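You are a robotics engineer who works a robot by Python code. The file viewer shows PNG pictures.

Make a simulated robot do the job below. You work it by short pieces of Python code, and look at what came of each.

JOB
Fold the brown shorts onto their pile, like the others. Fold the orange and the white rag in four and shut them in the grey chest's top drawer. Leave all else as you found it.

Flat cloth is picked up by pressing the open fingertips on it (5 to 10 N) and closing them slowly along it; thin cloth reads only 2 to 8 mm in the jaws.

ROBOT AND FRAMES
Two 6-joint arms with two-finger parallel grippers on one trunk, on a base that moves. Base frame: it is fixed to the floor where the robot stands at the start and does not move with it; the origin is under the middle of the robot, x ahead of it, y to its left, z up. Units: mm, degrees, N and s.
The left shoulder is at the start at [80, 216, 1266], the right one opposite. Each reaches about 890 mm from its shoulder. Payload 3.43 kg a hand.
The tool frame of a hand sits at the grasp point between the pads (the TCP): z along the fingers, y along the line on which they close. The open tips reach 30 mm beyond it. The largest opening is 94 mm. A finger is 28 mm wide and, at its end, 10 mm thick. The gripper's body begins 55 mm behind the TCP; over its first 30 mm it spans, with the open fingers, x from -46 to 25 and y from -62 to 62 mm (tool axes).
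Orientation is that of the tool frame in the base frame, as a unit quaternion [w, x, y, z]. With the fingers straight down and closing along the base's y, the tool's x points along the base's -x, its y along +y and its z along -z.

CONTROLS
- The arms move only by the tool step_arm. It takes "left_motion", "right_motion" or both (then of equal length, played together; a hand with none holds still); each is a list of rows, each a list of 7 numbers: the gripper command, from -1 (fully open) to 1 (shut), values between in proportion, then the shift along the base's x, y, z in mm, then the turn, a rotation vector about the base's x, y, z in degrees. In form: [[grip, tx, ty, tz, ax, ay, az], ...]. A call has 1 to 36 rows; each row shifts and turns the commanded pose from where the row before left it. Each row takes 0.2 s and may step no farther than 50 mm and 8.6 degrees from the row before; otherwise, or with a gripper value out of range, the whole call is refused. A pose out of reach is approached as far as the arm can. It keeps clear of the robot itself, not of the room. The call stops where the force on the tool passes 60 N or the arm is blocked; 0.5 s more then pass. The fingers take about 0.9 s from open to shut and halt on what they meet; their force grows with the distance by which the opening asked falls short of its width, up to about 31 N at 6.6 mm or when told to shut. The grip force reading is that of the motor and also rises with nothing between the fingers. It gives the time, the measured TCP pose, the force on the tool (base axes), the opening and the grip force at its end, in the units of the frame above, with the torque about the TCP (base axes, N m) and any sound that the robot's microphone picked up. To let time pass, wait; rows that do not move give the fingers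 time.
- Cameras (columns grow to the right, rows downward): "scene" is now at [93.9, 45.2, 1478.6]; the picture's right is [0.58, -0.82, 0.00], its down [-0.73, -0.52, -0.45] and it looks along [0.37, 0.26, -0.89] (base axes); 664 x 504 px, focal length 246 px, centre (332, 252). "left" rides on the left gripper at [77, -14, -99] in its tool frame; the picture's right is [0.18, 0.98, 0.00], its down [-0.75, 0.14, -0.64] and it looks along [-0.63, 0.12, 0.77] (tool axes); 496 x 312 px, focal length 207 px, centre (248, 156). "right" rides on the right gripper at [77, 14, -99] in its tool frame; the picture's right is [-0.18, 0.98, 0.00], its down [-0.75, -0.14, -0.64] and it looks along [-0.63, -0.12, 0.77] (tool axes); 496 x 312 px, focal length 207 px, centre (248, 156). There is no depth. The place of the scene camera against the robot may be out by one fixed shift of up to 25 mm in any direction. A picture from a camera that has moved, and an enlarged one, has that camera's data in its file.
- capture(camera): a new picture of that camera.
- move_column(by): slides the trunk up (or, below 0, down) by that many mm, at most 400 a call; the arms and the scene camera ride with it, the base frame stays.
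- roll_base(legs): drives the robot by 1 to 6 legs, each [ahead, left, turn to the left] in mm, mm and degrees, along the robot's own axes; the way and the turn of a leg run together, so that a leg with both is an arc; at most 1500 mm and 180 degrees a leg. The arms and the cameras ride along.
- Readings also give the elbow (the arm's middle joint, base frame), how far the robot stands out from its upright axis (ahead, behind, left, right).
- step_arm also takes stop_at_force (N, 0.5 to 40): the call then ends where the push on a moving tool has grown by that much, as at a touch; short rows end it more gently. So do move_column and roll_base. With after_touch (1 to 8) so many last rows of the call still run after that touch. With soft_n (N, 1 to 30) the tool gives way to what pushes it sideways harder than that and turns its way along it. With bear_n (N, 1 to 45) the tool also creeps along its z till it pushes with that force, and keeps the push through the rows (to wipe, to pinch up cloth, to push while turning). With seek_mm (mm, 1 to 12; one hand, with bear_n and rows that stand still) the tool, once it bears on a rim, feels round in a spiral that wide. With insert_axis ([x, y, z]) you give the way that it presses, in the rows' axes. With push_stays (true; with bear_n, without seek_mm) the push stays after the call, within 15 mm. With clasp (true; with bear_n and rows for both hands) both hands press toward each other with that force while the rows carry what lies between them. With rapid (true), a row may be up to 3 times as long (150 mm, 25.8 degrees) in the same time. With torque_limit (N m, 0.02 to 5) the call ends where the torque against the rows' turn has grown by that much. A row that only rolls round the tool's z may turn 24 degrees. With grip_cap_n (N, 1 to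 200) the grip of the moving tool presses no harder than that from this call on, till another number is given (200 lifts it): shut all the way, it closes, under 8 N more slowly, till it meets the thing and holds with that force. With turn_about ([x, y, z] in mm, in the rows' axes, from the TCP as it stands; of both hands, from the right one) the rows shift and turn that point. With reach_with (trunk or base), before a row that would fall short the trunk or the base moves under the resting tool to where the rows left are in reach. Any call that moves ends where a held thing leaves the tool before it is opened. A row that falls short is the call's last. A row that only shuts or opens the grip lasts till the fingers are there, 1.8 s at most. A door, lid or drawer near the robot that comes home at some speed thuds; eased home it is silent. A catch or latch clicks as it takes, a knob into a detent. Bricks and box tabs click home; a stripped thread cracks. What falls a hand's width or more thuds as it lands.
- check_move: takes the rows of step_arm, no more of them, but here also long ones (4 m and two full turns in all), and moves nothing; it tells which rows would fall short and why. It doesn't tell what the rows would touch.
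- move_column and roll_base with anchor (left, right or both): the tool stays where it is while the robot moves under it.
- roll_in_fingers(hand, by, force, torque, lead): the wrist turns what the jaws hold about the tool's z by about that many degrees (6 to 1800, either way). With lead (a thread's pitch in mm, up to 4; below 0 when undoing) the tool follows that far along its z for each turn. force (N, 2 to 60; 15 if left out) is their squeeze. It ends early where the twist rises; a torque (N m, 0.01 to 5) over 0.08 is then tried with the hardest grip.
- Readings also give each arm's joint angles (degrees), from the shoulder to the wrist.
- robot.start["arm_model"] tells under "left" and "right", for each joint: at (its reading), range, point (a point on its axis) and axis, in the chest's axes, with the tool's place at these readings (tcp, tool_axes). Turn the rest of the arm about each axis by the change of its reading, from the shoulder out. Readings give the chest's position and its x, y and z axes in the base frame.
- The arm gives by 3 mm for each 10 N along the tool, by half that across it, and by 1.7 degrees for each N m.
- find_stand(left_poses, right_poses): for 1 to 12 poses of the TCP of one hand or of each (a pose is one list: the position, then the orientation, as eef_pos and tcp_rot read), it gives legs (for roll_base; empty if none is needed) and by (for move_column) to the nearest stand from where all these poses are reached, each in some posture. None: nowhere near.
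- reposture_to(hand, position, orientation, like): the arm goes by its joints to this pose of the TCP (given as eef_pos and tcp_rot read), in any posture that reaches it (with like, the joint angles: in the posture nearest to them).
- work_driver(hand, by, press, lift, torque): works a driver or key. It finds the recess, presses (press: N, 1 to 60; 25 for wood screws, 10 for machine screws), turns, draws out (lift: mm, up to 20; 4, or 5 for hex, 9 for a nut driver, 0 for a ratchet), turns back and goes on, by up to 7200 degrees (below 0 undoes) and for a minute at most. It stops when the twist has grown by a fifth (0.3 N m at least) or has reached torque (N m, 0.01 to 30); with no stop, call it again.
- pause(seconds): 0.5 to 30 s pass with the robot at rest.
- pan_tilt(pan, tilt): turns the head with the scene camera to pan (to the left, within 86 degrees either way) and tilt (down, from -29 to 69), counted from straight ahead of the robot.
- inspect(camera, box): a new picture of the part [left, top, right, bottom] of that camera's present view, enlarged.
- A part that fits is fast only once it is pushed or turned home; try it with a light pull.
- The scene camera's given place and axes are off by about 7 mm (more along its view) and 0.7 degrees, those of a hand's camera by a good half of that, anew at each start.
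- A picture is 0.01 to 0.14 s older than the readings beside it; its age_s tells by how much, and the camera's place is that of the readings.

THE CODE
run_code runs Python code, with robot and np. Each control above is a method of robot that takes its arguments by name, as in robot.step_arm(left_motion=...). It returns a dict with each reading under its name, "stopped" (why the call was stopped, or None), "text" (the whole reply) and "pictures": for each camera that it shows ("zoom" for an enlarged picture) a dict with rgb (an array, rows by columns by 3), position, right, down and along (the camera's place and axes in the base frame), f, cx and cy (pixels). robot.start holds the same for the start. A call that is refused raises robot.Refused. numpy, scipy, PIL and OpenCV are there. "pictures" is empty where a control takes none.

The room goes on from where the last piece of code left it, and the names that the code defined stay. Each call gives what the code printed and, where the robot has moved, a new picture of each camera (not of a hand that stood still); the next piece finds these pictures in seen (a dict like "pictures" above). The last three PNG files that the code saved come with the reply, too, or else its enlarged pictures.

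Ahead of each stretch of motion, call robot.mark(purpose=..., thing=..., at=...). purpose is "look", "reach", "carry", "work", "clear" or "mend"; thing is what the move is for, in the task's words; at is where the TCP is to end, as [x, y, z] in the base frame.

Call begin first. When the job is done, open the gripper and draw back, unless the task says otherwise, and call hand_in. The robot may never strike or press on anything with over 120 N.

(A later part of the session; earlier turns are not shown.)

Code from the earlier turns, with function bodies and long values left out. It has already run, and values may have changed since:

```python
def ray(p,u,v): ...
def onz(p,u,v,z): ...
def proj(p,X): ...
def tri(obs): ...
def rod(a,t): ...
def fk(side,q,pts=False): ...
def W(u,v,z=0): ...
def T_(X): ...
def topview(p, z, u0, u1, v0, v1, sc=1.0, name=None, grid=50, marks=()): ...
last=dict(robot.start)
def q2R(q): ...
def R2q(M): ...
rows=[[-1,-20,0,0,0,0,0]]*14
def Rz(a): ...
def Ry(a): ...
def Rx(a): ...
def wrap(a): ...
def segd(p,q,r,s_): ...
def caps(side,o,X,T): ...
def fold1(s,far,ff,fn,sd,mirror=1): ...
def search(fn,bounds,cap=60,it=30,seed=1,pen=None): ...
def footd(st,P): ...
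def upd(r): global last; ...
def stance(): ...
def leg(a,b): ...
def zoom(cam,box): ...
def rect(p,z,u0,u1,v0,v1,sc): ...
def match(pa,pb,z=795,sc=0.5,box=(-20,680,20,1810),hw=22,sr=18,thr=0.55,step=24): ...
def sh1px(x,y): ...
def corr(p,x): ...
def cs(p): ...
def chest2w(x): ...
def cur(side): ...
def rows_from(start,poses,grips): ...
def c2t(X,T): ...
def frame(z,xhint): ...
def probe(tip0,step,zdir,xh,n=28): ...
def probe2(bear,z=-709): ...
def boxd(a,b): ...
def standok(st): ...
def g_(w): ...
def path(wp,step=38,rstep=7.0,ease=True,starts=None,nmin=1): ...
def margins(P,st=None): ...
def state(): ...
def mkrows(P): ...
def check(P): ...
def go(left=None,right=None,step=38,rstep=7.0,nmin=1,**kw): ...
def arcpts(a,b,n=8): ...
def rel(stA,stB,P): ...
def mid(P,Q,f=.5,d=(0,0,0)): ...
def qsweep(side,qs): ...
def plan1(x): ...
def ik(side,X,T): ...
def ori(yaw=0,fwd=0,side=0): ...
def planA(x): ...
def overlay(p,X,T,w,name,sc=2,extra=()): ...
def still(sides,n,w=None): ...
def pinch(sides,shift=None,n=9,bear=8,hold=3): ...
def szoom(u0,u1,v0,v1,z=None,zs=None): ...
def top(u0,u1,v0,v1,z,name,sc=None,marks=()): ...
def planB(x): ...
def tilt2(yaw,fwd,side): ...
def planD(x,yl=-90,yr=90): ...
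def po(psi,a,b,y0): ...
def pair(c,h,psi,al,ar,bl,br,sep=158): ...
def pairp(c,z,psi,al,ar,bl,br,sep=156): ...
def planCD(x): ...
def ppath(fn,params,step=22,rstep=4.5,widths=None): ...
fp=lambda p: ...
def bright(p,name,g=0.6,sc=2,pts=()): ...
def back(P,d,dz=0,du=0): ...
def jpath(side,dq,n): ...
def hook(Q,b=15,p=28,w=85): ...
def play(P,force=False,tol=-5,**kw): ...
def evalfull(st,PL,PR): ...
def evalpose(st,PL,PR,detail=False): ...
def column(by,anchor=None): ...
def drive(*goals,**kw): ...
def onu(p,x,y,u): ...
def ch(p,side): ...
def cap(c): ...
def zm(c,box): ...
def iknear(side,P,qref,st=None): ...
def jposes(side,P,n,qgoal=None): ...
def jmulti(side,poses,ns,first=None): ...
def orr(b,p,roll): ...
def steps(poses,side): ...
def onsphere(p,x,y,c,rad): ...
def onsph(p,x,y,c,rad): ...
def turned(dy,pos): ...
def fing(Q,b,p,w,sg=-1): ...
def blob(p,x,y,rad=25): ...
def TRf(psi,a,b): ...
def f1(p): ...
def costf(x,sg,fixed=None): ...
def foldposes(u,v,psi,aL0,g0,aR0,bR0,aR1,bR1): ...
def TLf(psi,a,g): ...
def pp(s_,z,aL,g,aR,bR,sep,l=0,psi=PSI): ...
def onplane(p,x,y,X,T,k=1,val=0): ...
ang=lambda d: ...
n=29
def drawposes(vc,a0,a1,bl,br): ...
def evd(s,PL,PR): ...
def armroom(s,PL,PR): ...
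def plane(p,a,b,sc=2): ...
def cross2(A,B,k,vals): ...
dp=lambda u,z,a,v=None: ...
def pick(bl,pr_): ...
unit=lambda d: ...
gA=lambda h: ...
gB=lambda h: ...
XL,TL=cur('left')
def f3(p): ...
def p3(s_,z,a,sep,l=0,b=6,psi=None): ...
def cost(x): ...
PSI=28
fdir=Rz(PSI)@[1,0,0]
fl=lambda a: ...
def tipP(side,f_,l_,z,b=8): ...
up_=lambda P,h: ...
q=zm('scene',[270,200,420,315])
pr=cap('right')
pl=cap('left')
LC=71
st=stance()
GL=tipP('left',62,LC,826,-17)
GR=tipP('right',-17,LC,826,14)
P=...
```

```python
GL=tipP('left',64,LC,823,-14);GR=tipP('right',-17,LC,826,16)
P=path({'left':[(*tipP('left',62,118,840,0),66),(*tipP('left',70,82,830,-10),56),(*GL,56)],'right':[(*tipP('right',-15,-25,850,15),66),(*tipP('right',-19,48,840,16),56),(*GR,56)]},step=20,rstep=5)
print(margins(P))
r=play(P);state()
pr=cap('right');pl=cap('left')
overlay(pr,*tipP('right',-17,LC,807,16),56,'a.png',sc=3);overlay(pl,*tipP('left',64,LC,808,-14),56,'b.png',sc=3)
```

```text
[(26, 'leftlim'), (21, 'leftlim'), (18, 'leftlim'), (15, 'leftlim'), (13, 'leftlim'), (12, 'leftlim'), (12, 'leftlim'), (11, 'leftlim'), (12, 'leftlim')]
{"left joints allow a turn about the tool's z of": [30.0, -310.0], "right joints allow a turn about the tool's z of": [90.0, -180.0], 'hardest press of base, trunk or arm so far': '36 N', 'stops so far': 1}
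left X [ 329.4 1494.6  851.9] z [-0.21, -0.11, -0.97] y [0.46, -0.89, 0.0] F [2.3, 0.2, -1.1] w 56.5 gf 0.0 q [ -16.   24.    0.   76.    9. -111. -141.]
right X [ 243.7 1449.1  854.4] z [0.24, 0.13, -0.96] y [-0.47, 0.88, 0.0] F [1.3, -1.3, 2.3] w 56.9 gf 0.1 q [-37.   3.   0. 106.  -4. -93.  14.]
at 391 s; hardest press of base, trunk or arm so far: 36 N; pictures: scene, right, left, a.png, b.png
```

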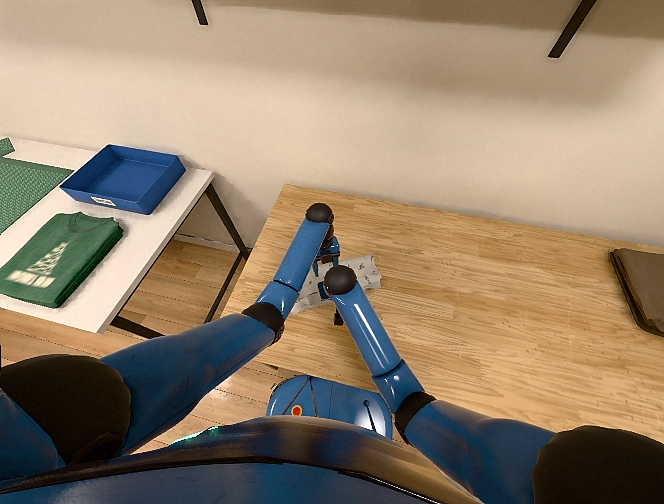

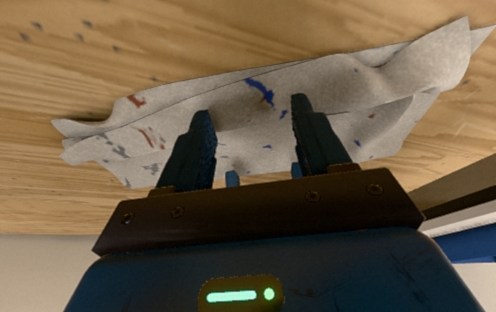

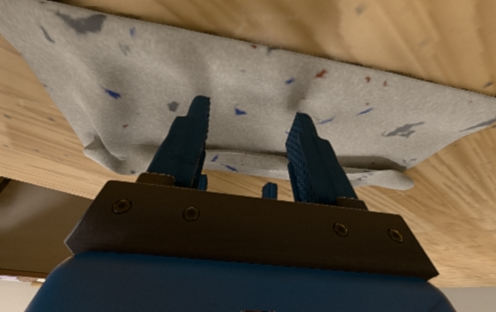

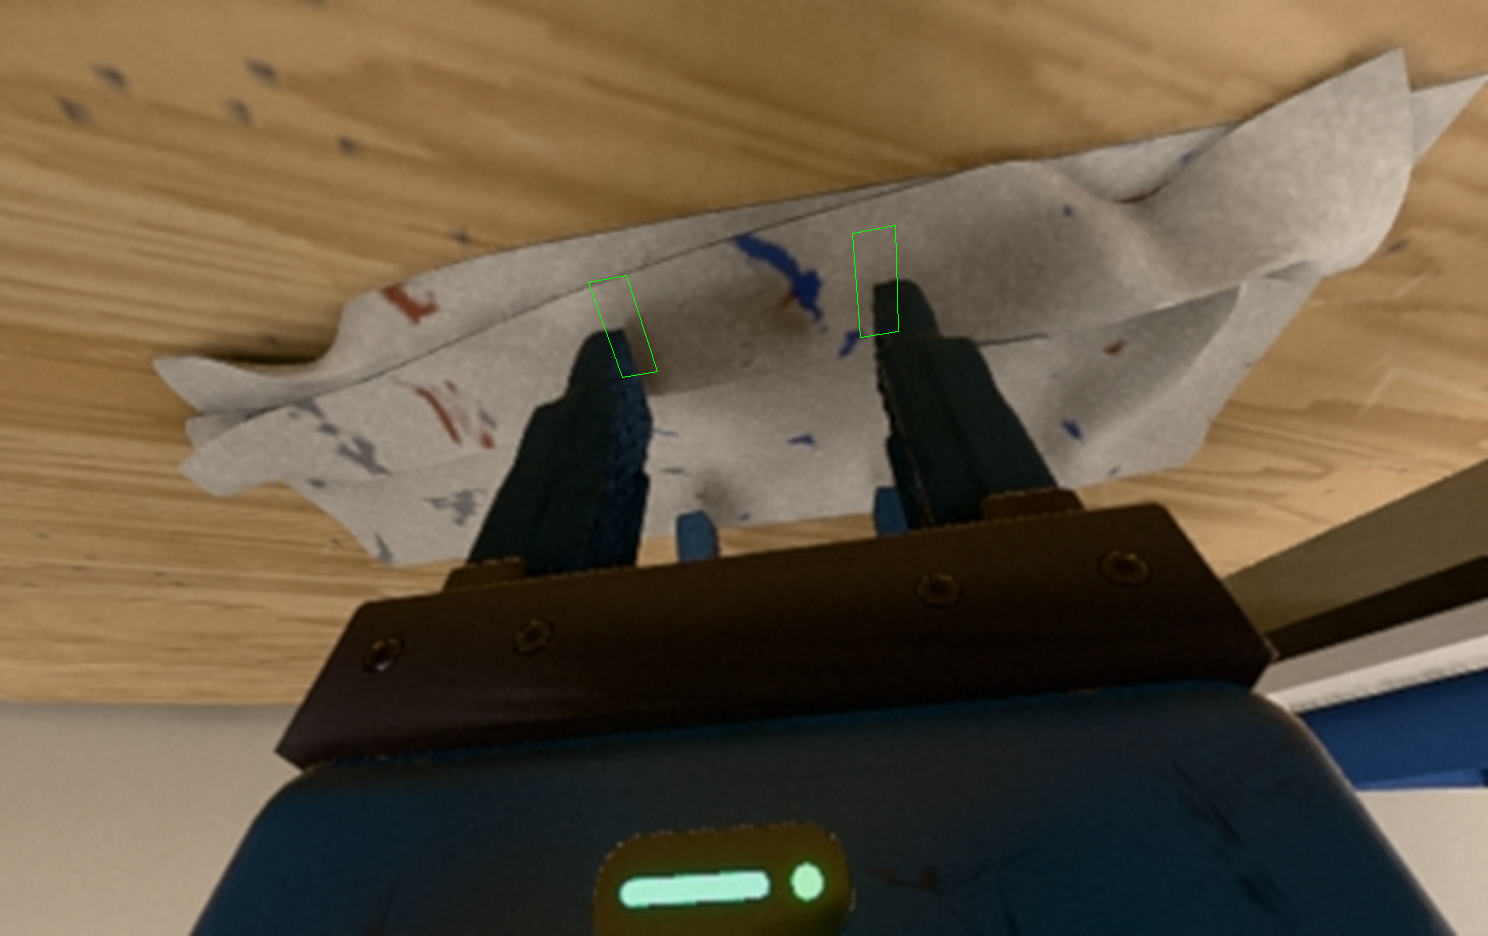

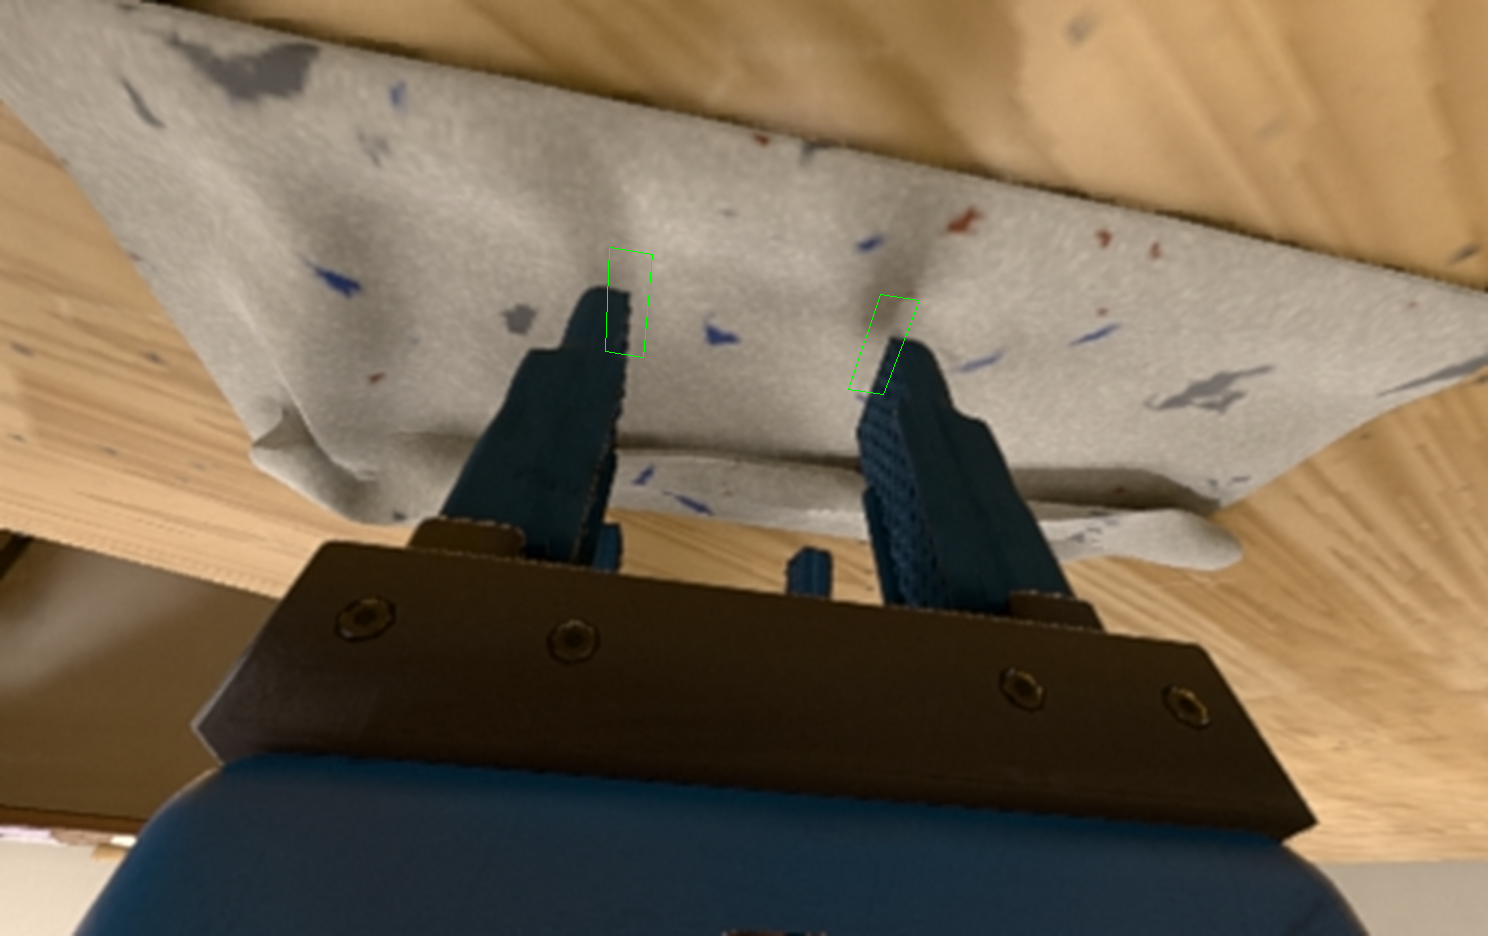

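```python
print([fl(T_(onz(pr,x/3,y/3,z))) for x,y,z in((1402,48,808),(1487,76,804),(152,358,804),(178,467,815),(395,567,807),(1185,468,807))])
r=go(left=[(*tipP('left',64,LC,812,-14),56)],right=[(*tipP('right',-17,LC,812,16),56)],step=6)
r=upd(robot.step_arm(**still(('left','right'),6),bear_n=7));state()
pl=zm('left',[60,20,440,200]);bright(pl,'a.png',g=.8,sc=2)
```

```text
[(-52, 201, 808), (-40, 226, 804), (-33, -89, 804), (-1, -109, 815), (92, -103, 807), (98, 220, 807)]
{"left joints allow a turn about the tool's z of": [30.0, -310.0], "right joints allow a turn about the tool's z of": [150.0, -180.0], 'hardest press of base, trunk or arm so far': '36 N', 'stops so far': 1}
left X [ 327.6 1492.4  834.2] z [-0.2, -0.11, -0.97] y [0.47, -0.88, 0.0] F [2.8, 0.0, 6.5] w 55.4 gf 0.2 q [ -16.   24.    0.   74.    9. -108. -140.]
right X [ 245.3 1448.9  837.1] z [0.24, 0.13, -0.96] y [-0.47, 0.88, -0.0] F [0.6, -1.0, 3.3] w 55.9 gf 0.1 q [-37.   3.   0. 103.  -4. -90.  14.]
at 394 s; hardest press of base, trunk or arm so far: 36 N; pictures: scene, right, left, a.png
```

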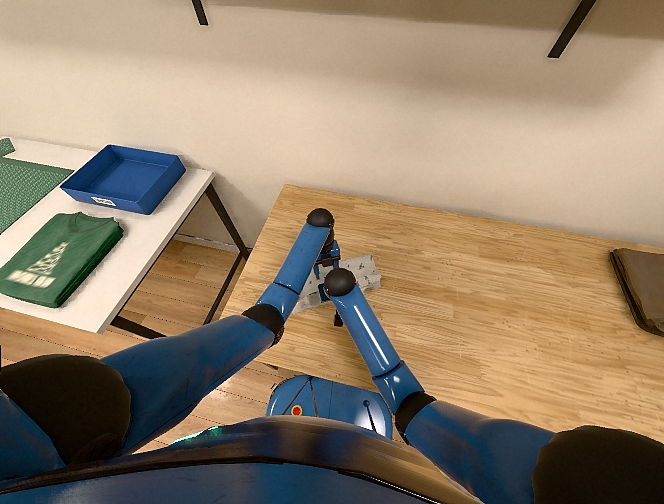

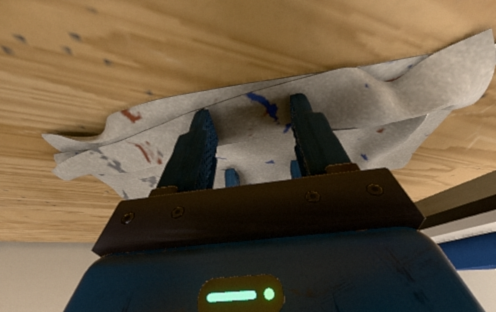

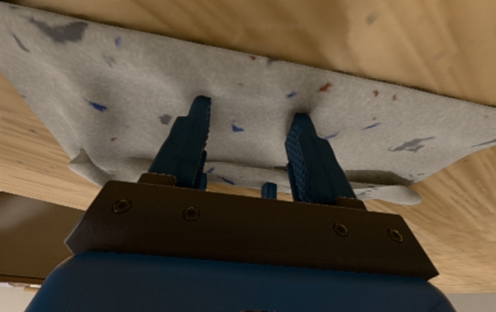

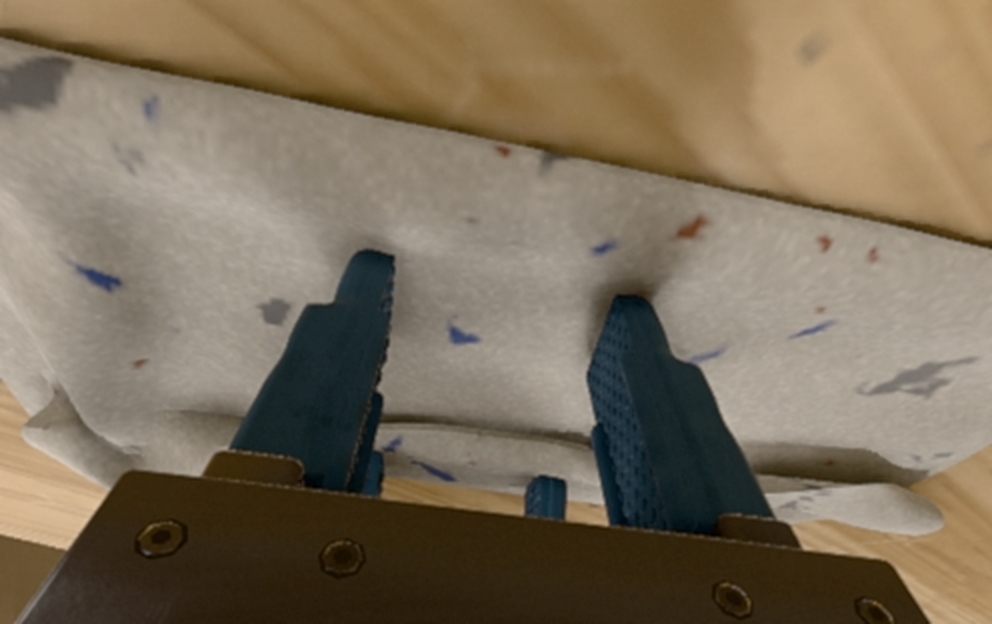

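```python
r=upd(robot.step_arm(**still(('right',),6),bear_n=10,push_stays=True));state()
assert last['right_ft_force'][2]>8
XL,TL=cur('left');tip=XL+30*TL[:,2];n=10
poses=[]
for k_ in range(1,n+1):
    T=po(PSI-90,0,-14+8*k_/n,-90);poses.append((tip+fdir*3.0*k_-30*T[:,2],T))
rows=rows_from((XL,TL),poses,[g_(56)]*n)
r=upd(robot.step_arm(left_motion=rows,bear_n=6));print(r['stopped']);state()
pl=cap('left');pr=cap('right');bright(pl,'a.png',g=.8,sc=3);bright(pr,'b.png',g=.7,sc=3)
```

```text
left X [ 327.5 1492.3  834.2] z [-0.2, -0.11, -0.97] y [0.47, -0.88, 0.0] F [2.9, -0.3, 5.9] w 55.4 gf 0.1 q [ -16.   24.    0.   74.    9. -108. -140.]
right X [ 246.3 1449.7  835.5] z [0.24, 0.13, -0.96] y [-0.47, 0.88, -0.0] F [0.7, -1.3, 7.2] w 55.9 gf 0.1 q [-36.   3.   0. 102.  -4. -89.  14.]
Traceback (most recent call last):
  File "code188", line 2, in <module>
    assert last['right_ft_force'][2]>8
           ^^^^^^^^^^^^^^^^^^^^^^^^^^^
AssertionError
at 396 s; hardest press of base, trunk or arm so far: 36 N; pictures: scene
```

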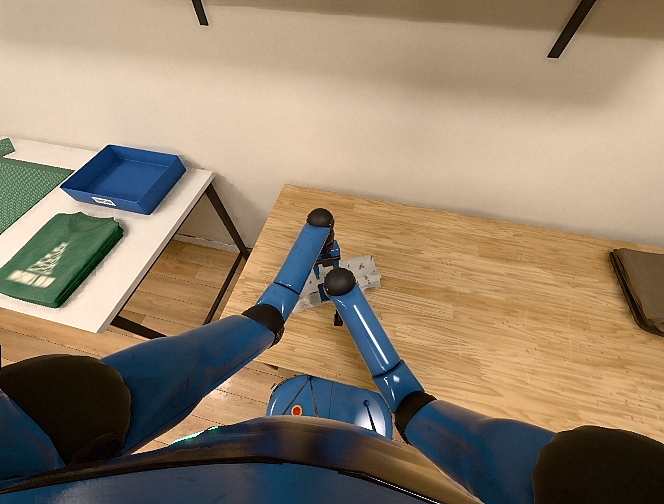

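```python
XL,TL=cur('left');tip=XL+30*TL[:,2];n=10
poses=[]
for k_ in range(1,n+1):
    T=po(PSI-90,0,-14+8*k_/n,-90);poses.append((tip+fdir*3.0*k_-30*T[:,2],T))
rows=rows_from((XL,TL),poses,[g_(56)]*n)
r=upd(robot.step_arm(left_motion=rows,bear_n=6));print(r['stopped']);state()
pl=cap('left');pr=cap('right');bright(pl,'a.png',g=.8,sc=3);bright(pr,'b.png',g=.7,sc=3)
```

```text
None
left X [ 348.6 1503.5  833.3] z [-0.1, -0.05, -0.99] y [0.47, -0.88, 0.0] F [0.0, -4.1, 5.7] w 55.4 gf 0.0 q [ -16.   24.    0.   74.    4. -103. -141.]
right X [ 246.9 1450.1  835.3] z [0.25, 0.13, -0.96] y [-0.47, 0.88, 0.0] F [1.7, -1.3, 10.2] w 55.8 gf 0.1 q [-37.   3.   0. 102.  -4. -89.  14.]
at 398 s; hardest press of base, trunk or arm so far: 36 N; pictures: scene, left, a.png, b.png
```

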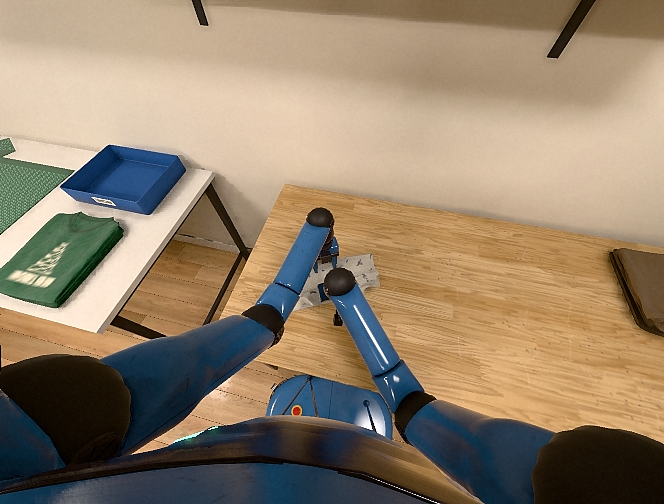

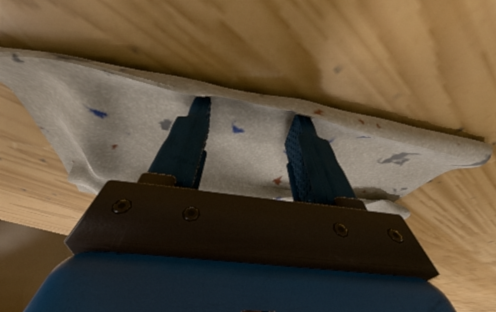

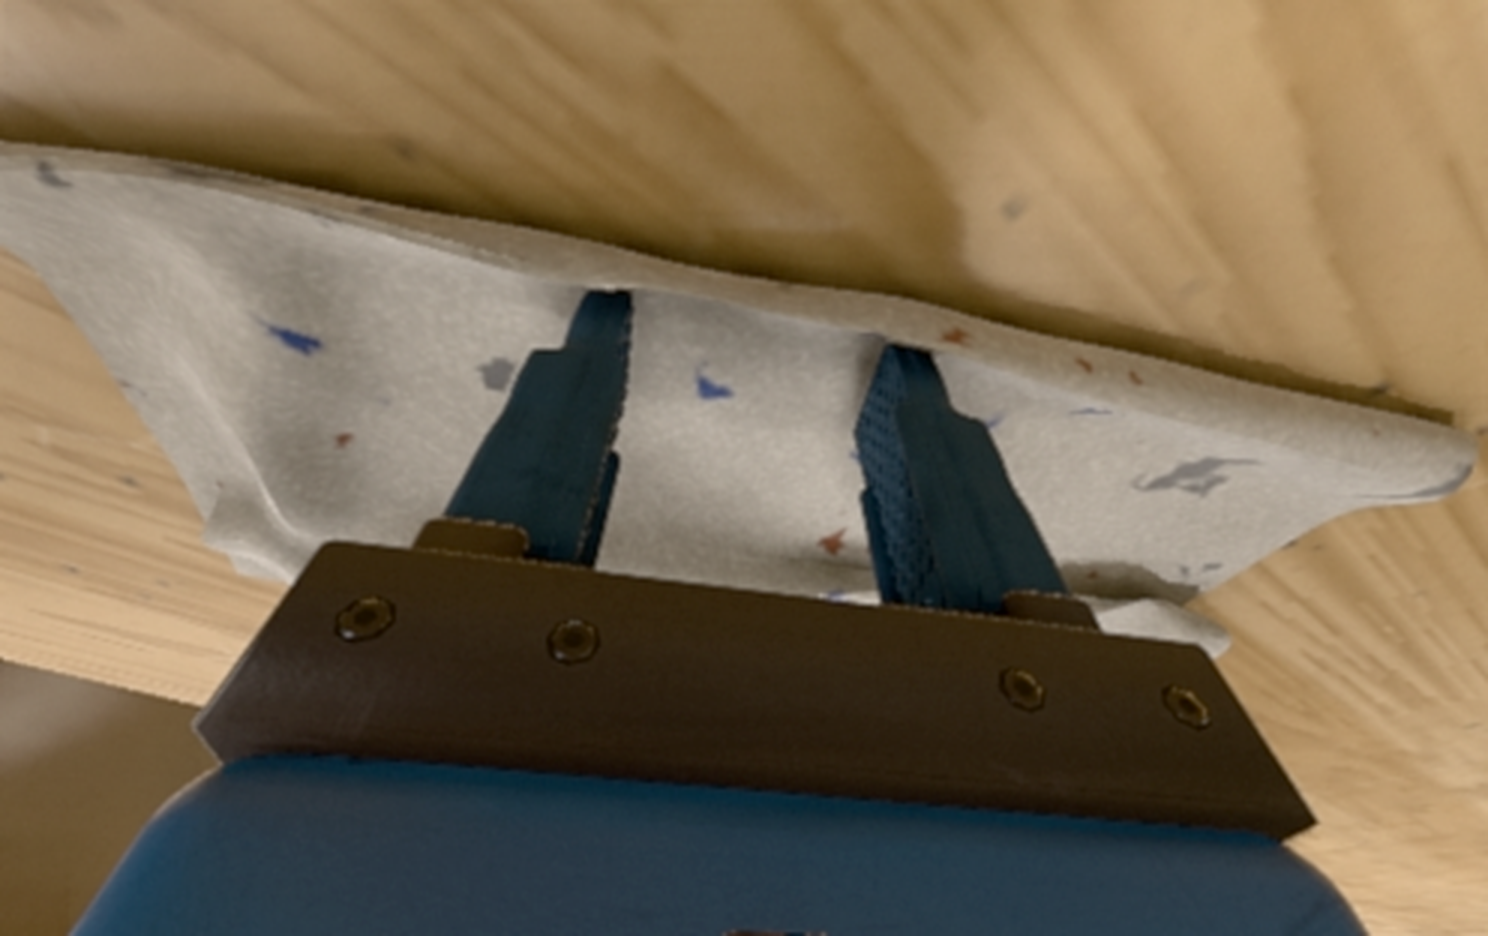

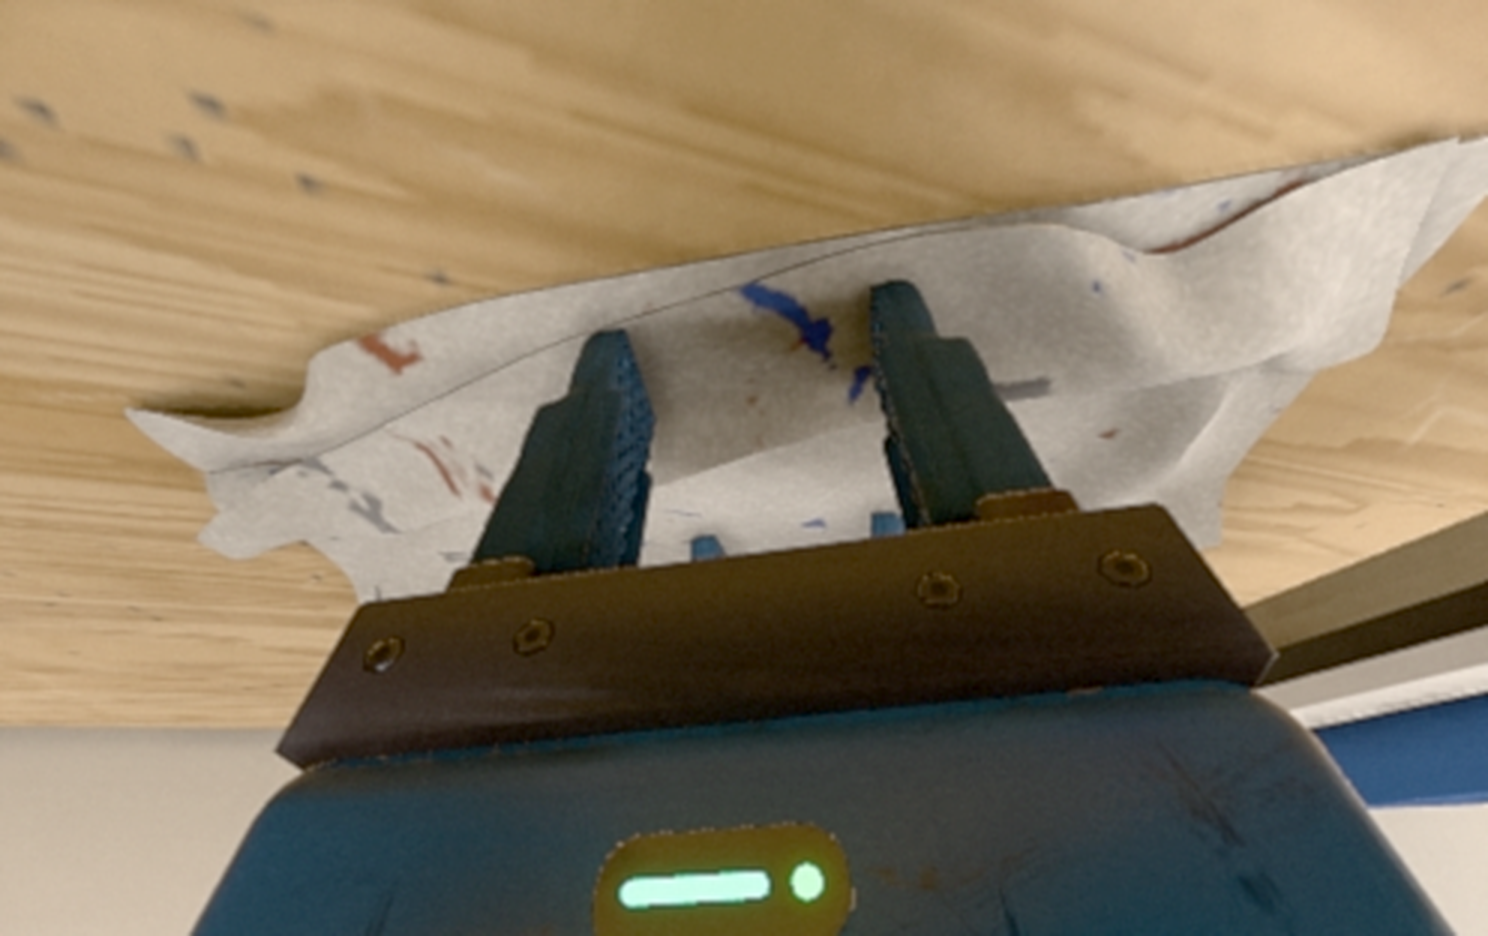

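```python
for z in (808,815,822,830): print(z,'R sil',[fl(T_(onz(pr,x/3,y/3,z))) for x,y in((660,482),(760,452),(870,422),(1150,385),(420,530))],'L',[fl(T_(onz(pl,x/3,y/3,z))) for x,y in((835,597),(1150,598))])
print('red',fl(T_(onz(pl,832/3,542/3,805))),'fold',[fl(T_(onz(pl,x/3,y/3,810))) for x,y in((600,242),(900,296),(200,163),(1300,392))])
q=zm('scene',[290,240,390,315]);bright(q,'a.png',g=1,sc=2)
a=zm('right',[190,80,320,195]);bright(a,'b.png',g=.6,sc=2)
```

```text
808 R sil [(30, 34, 808), (22, 66, 808), (16, 98, 808), (18, 171, 808), (39, -50, 808)] L [(3, 24, 808), (25, -79, 808)]
815 R sil [(20, 38, 815), (13, 68, 815), (7, 97, 815), (8, 165, 815), (28, -41, 815)] L [(13, 28, 815), (34, -69, 815)]
822 R sil [(10, 41, 822), (3, 69, 822), (-3, 96, 822), (-1, 159, 822), (17, -32, 822)] L [(24, 32, 822), (43, -59, 822)]
830 R sil [(-2, 45, 830), (-8, 70, 830), (-14, 95, 830), (-12, 152, 830), (4, -22, 830)] L [(36, 36, 830), (54, -48, 830)]
red (29, 33, 805) fold [(118, 106, 810), (118, 45, 810), (119, 177, 810), (112, -54, 810)]
at 398 s; hardest press of base, trunk or arm so far: 36 N; pictures: a.png, b.png
```

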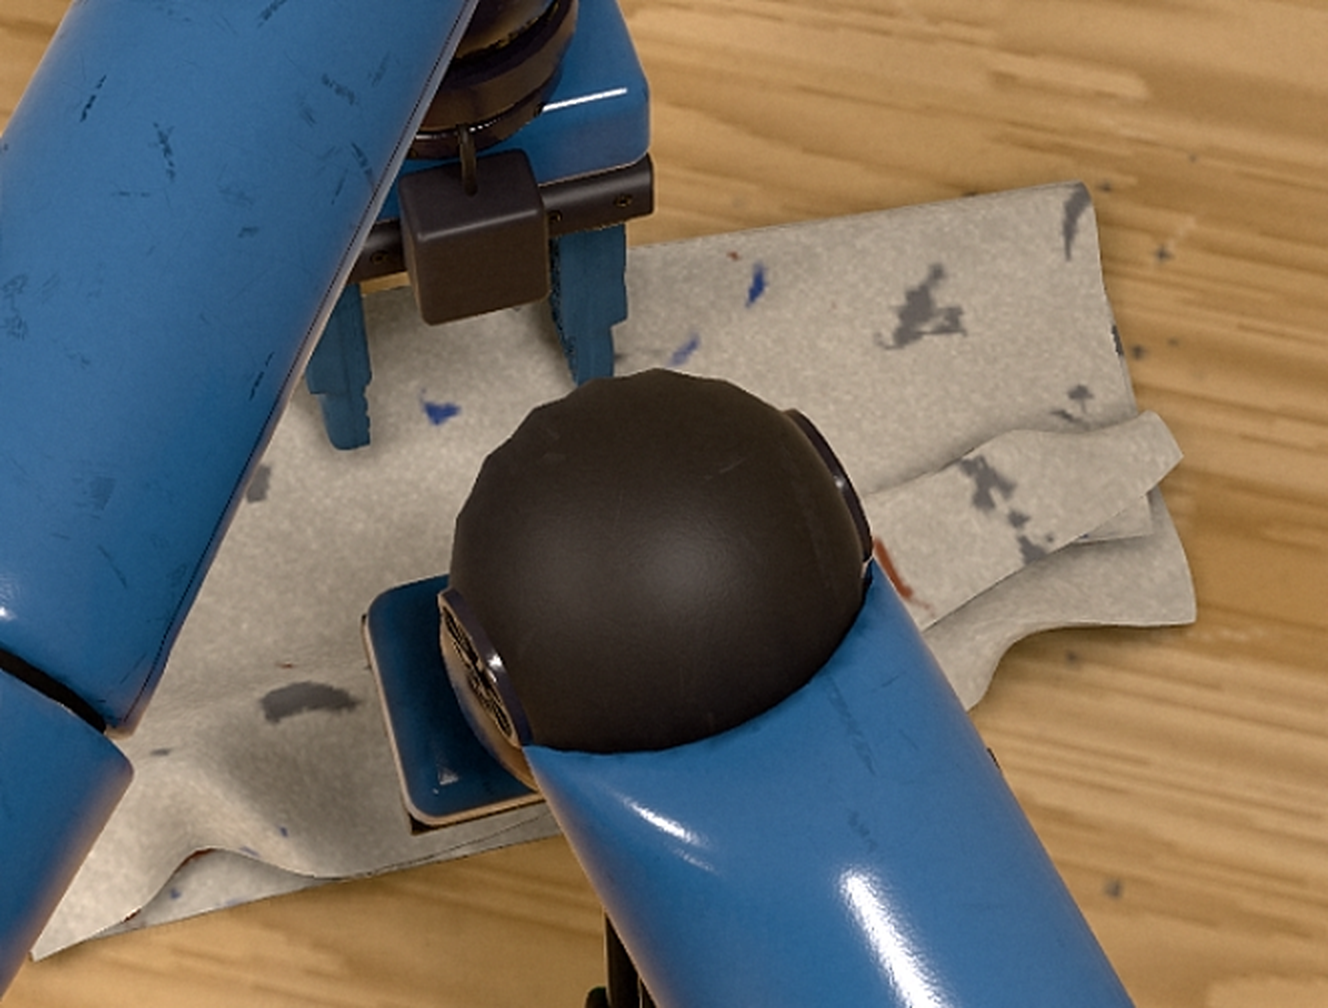

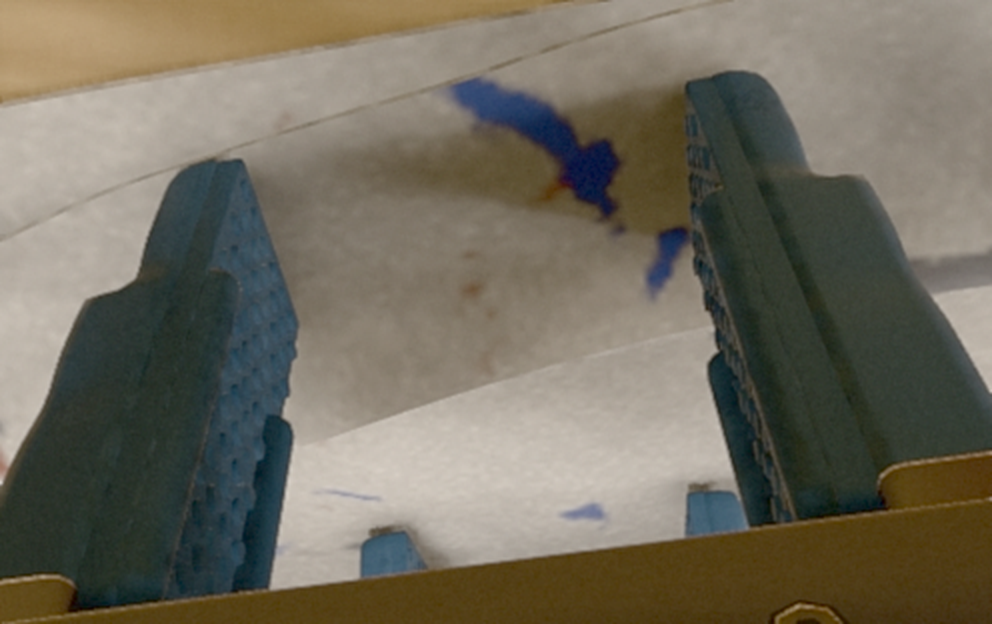

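```python
XL,TL=cur('left');tip=XL+30*TL[:,2];n=5
poses=[]
for k_ in range(1,n+1):
    T=po(PSI-90,0,-6+3*k_/n,-90);poses.append((tip+fdir*2.3*k_-30*T[:,2],T))
rows=rows_from((XL,TL),poses,[g_(56)]*n)
r=upd(robot.step_arm(left_motion=rows,bear_n=6));print(r['stopped']);state()
pl=cap('left');pr=cap('right');bright(pl,'a.png',g=.8,sc=3);bright(pr,'b.png',g=.7,sc=3)
q=zm('scene',[275,235,395,325]);bright(q,'c.png',g=1,sc=2)
for s_ in('left','right'): X,T=cur(s_);print(fl(X+30*T[:,2]))
```

```text
None
left X [ 356.1 1507.2  832.6] z [-0.05, -0.02, -1.0] y [0.47, -0.88, -0.0] F [-3.5, -3.9, 6.8] w 55.4 gf 0.0 q [ -16.   24.    0.   74.    2. -101. -142.]
right X [ 246.9 1450.1  835.3] z [0.25, 0.13, -0.96] y [-0.47, 0.88, 0.0] F [2.4, -1.2, 9.6] w 55.8 gf 0.2 q [-37.   3.   0. 102.  -4. -89.  14.]
(99, 70, 803)
(-14, 71, 807)
at 400 s; hardest press of base, trunk or arm so far: 36 N; pictures: scene, left, a.png, b.png, c.png
```

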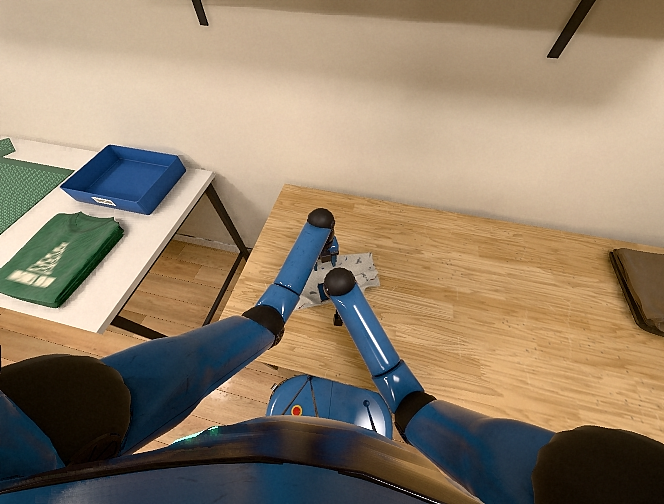

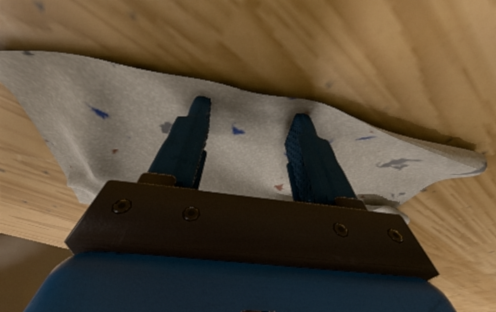

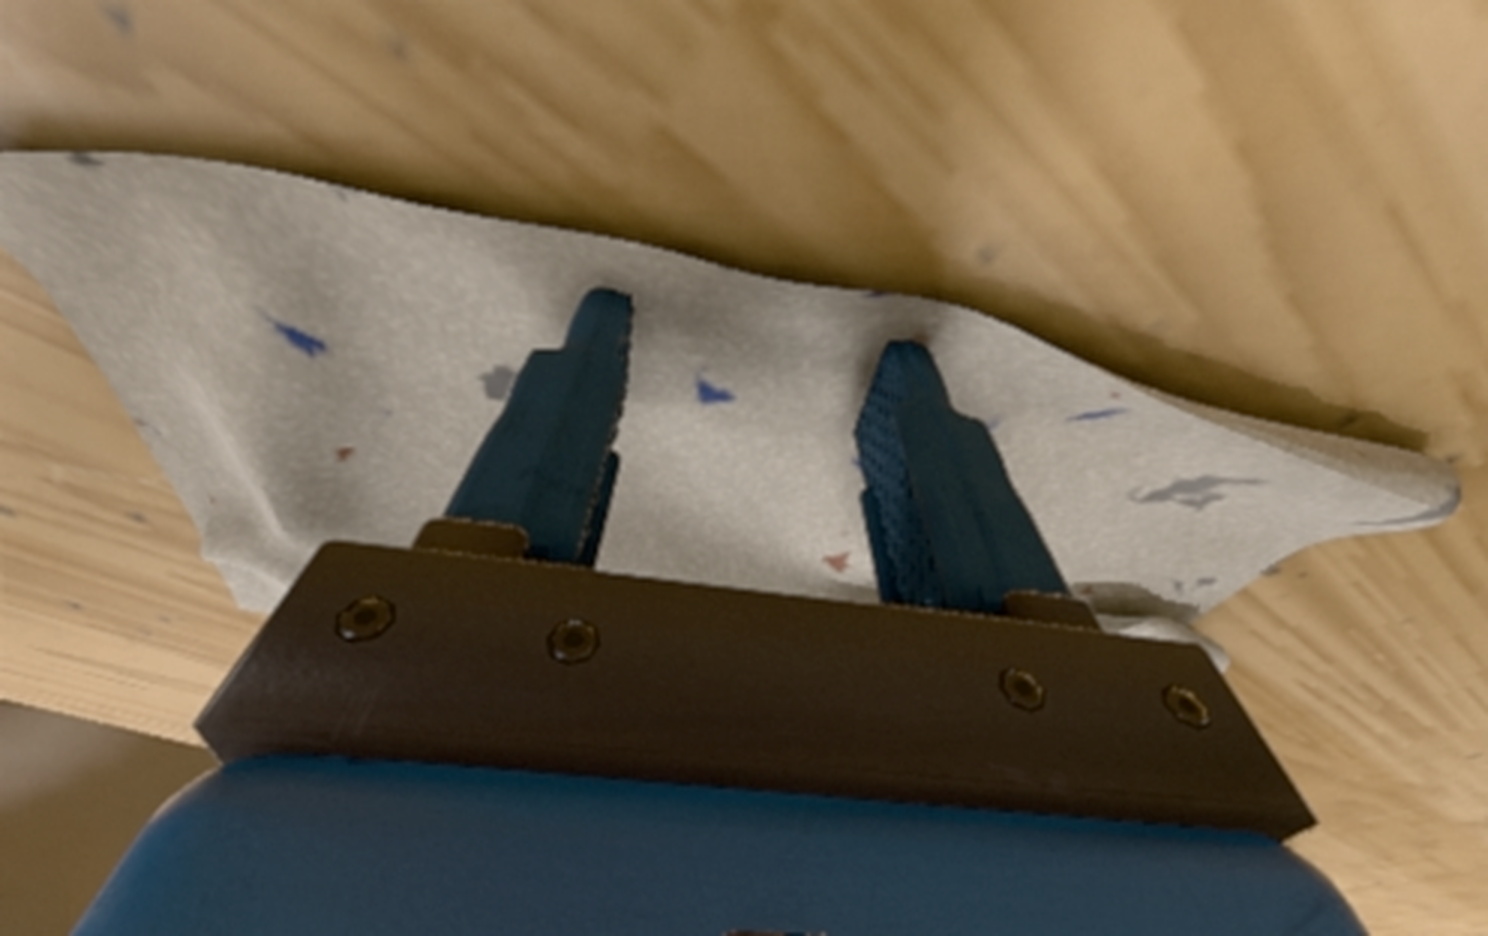

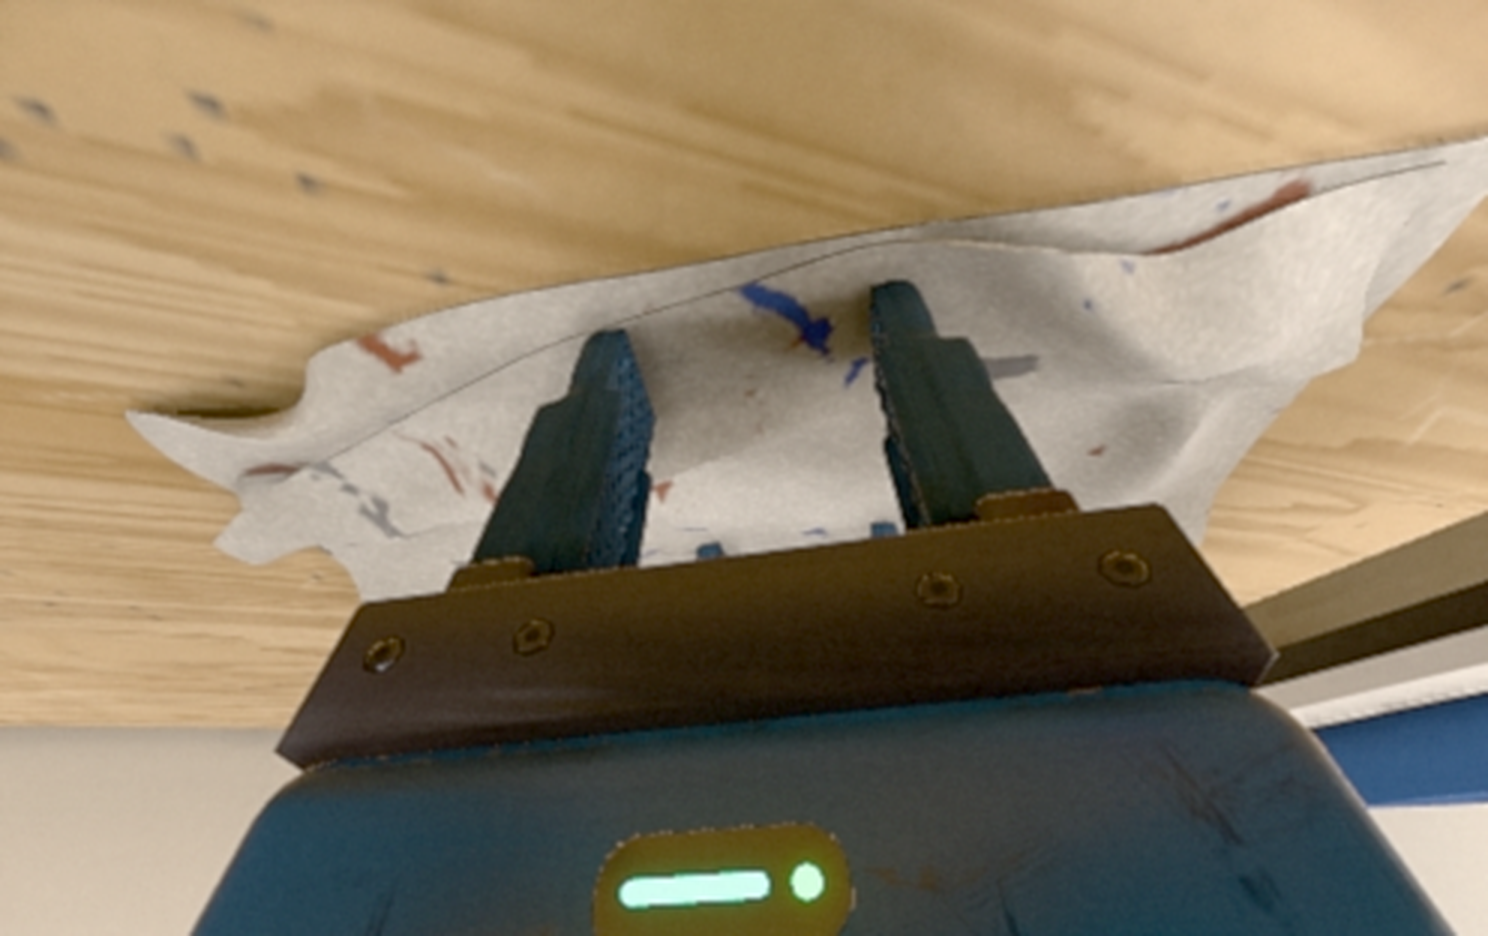

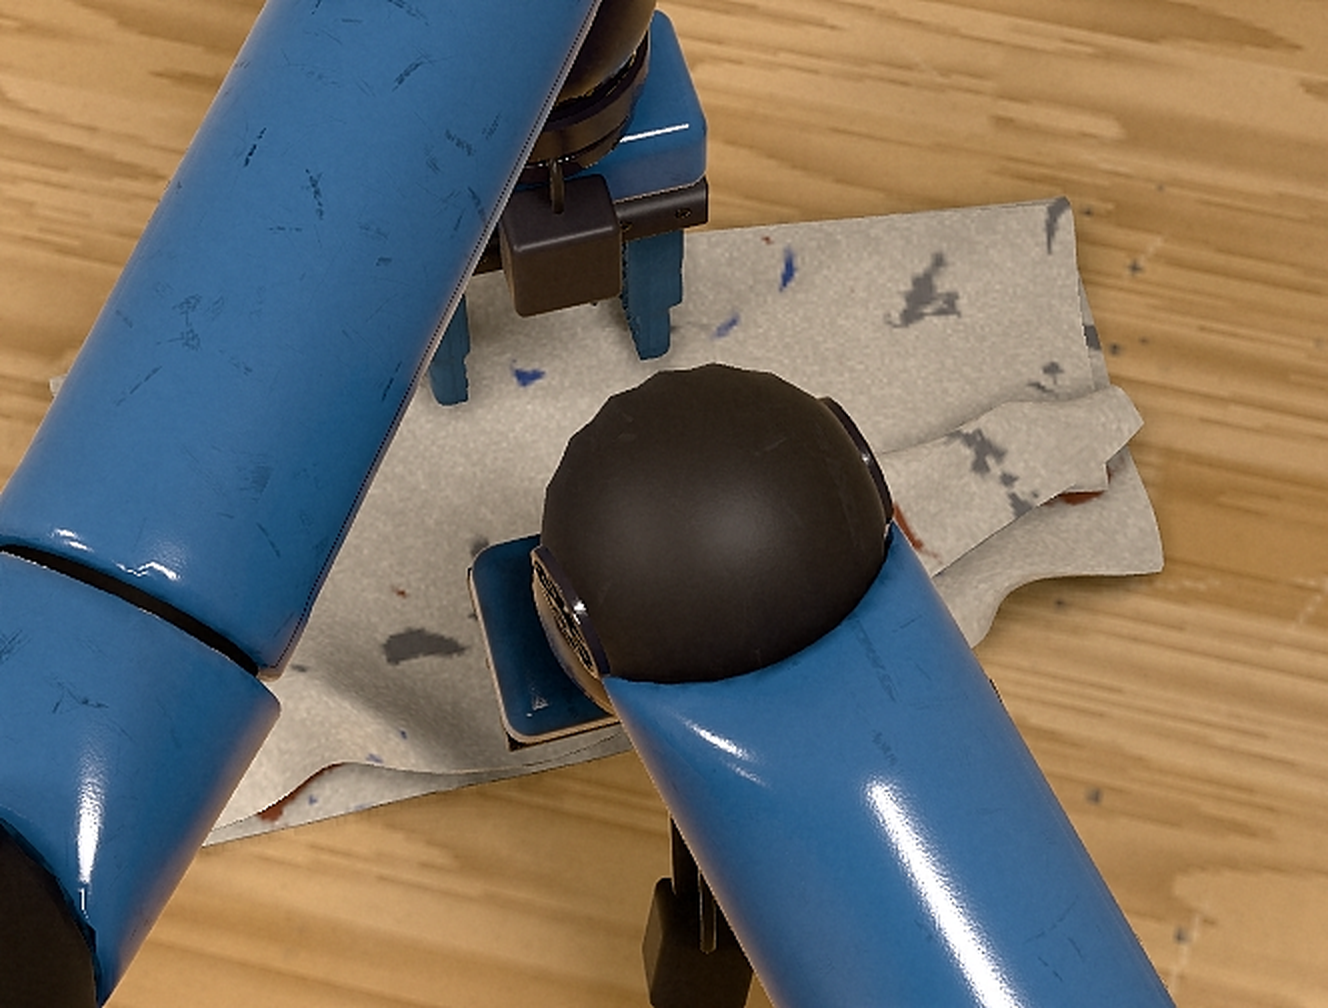

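```python
print('scene',[fl(T_(onz(q,x/2,y/2,z))) for x,y,z in((52,378,812),(1070,197,815),(1163,572,808),(1143,425,818),(1108,385,805))])
print('right',[fl(T_(onz(pr,x/3,y/3,z))) for x,y,z in((1445,163,807),(125,412,808),(215,545,818))])
print('left',[fl(T_(onz(pl,x/3,y/3,z))) for x,y,z in((1460,490,815),(600,237,812),(900,296,812),(760,275,815))])
a=zm('scene',[355,255,392,295]);bright(a,'a.png',g=1,sc=2)
```

```text
scene [(122, 235, 812), (102, -101, 815), (-30, -85, 808), (15, -94, 818), (37, -92, 805)]
right [(-36, 204, 807), (-32, -82, 808), (16, -100, 818)]
left [(105, -111, 815), (129, 106, 812), (128, 45, 812), (129, 75, 815)]
at 400 s; hardest press of base, trunk or arm so far: 36 N; pictures: a.png
```

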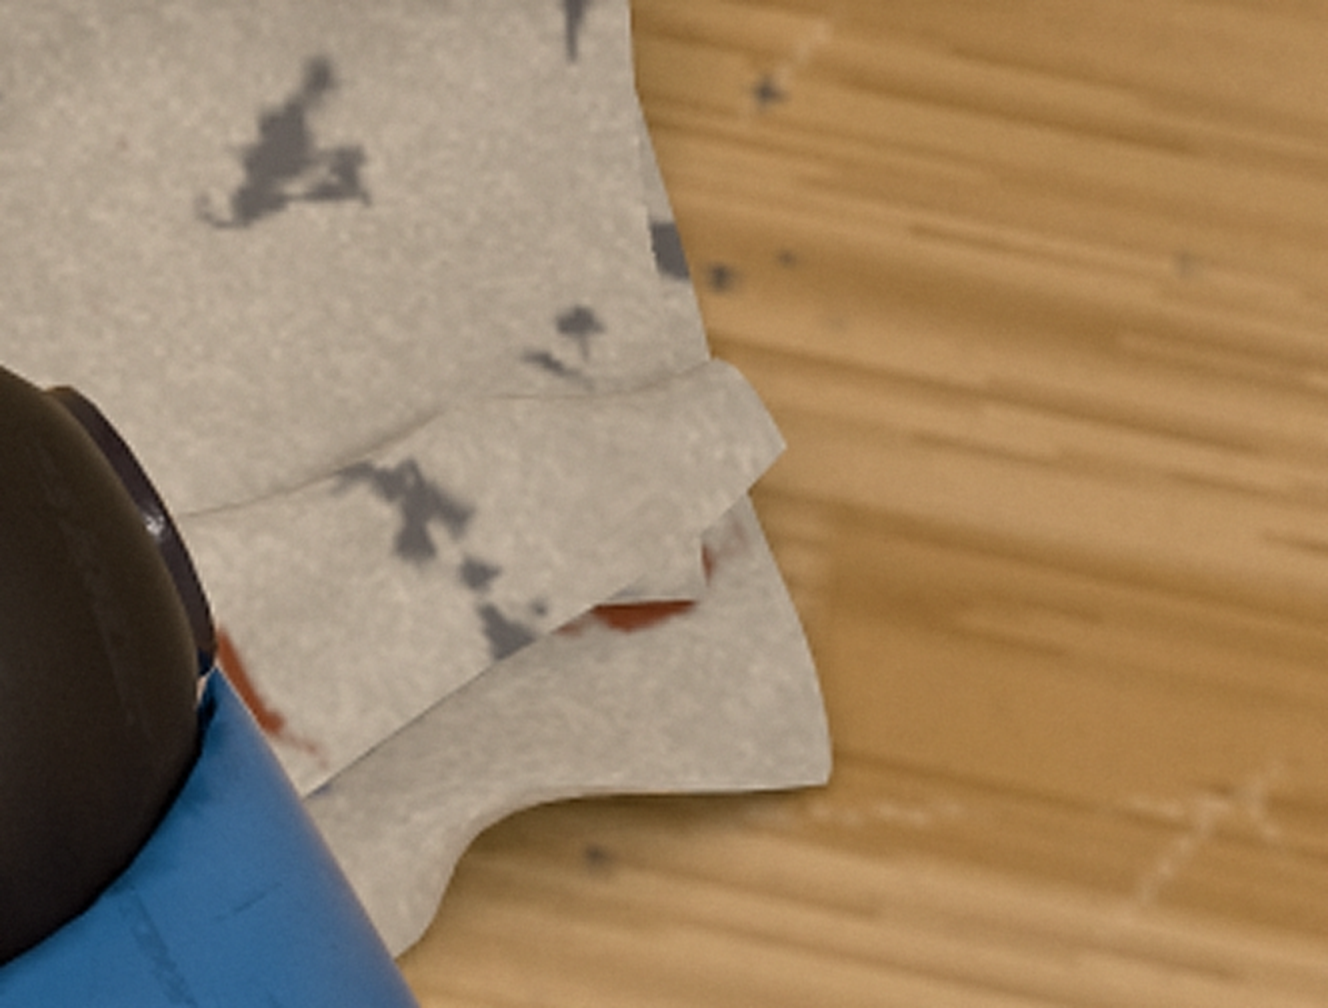

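```python
robot.mark(purpose='work',thing='white rag',at=list(W(*cur('right')[0])))
r=pinch(('left','right'),shift={'left':-3*fdir},n=8,bear=8,hold=5)
pl=cap('left');pr=cap('right');bright(pl,'a.png',g=.8,sc=3);bright(pr,'b.png',g=.7,sc=3)
a=zm('right',[190,60,320,160]);bright(a,'c.png',g=.6,sc=2)
```

```text
stopped in row 7 (left hand): the held thing left the tool; the commanded pose is now the measured one
left X [ 356.7 1507.5  832.7] z [-0.04, -0.02, -1.0] y [0.47, -0.88, -0.0] F [1.8, -0.8, 1.6] w 6.1 gf 2.8 q [ -17.   23.    0.   76.    1. -100. -142.]
right X [ 247.6 1450.   835.8] z [0.25, 0.14, -0.96] y [-0.47, 0.88, 0.01] F [0.9, -0.2, 3.8] w 5.9 gf 1.2 q [-36.   3.   0. 102.  -4. -89.  14.]
at 404 s; hardest press of base, trunk or arm so far: 36 N; pictures: scene, right, left, a.png, b.png, c.png
```

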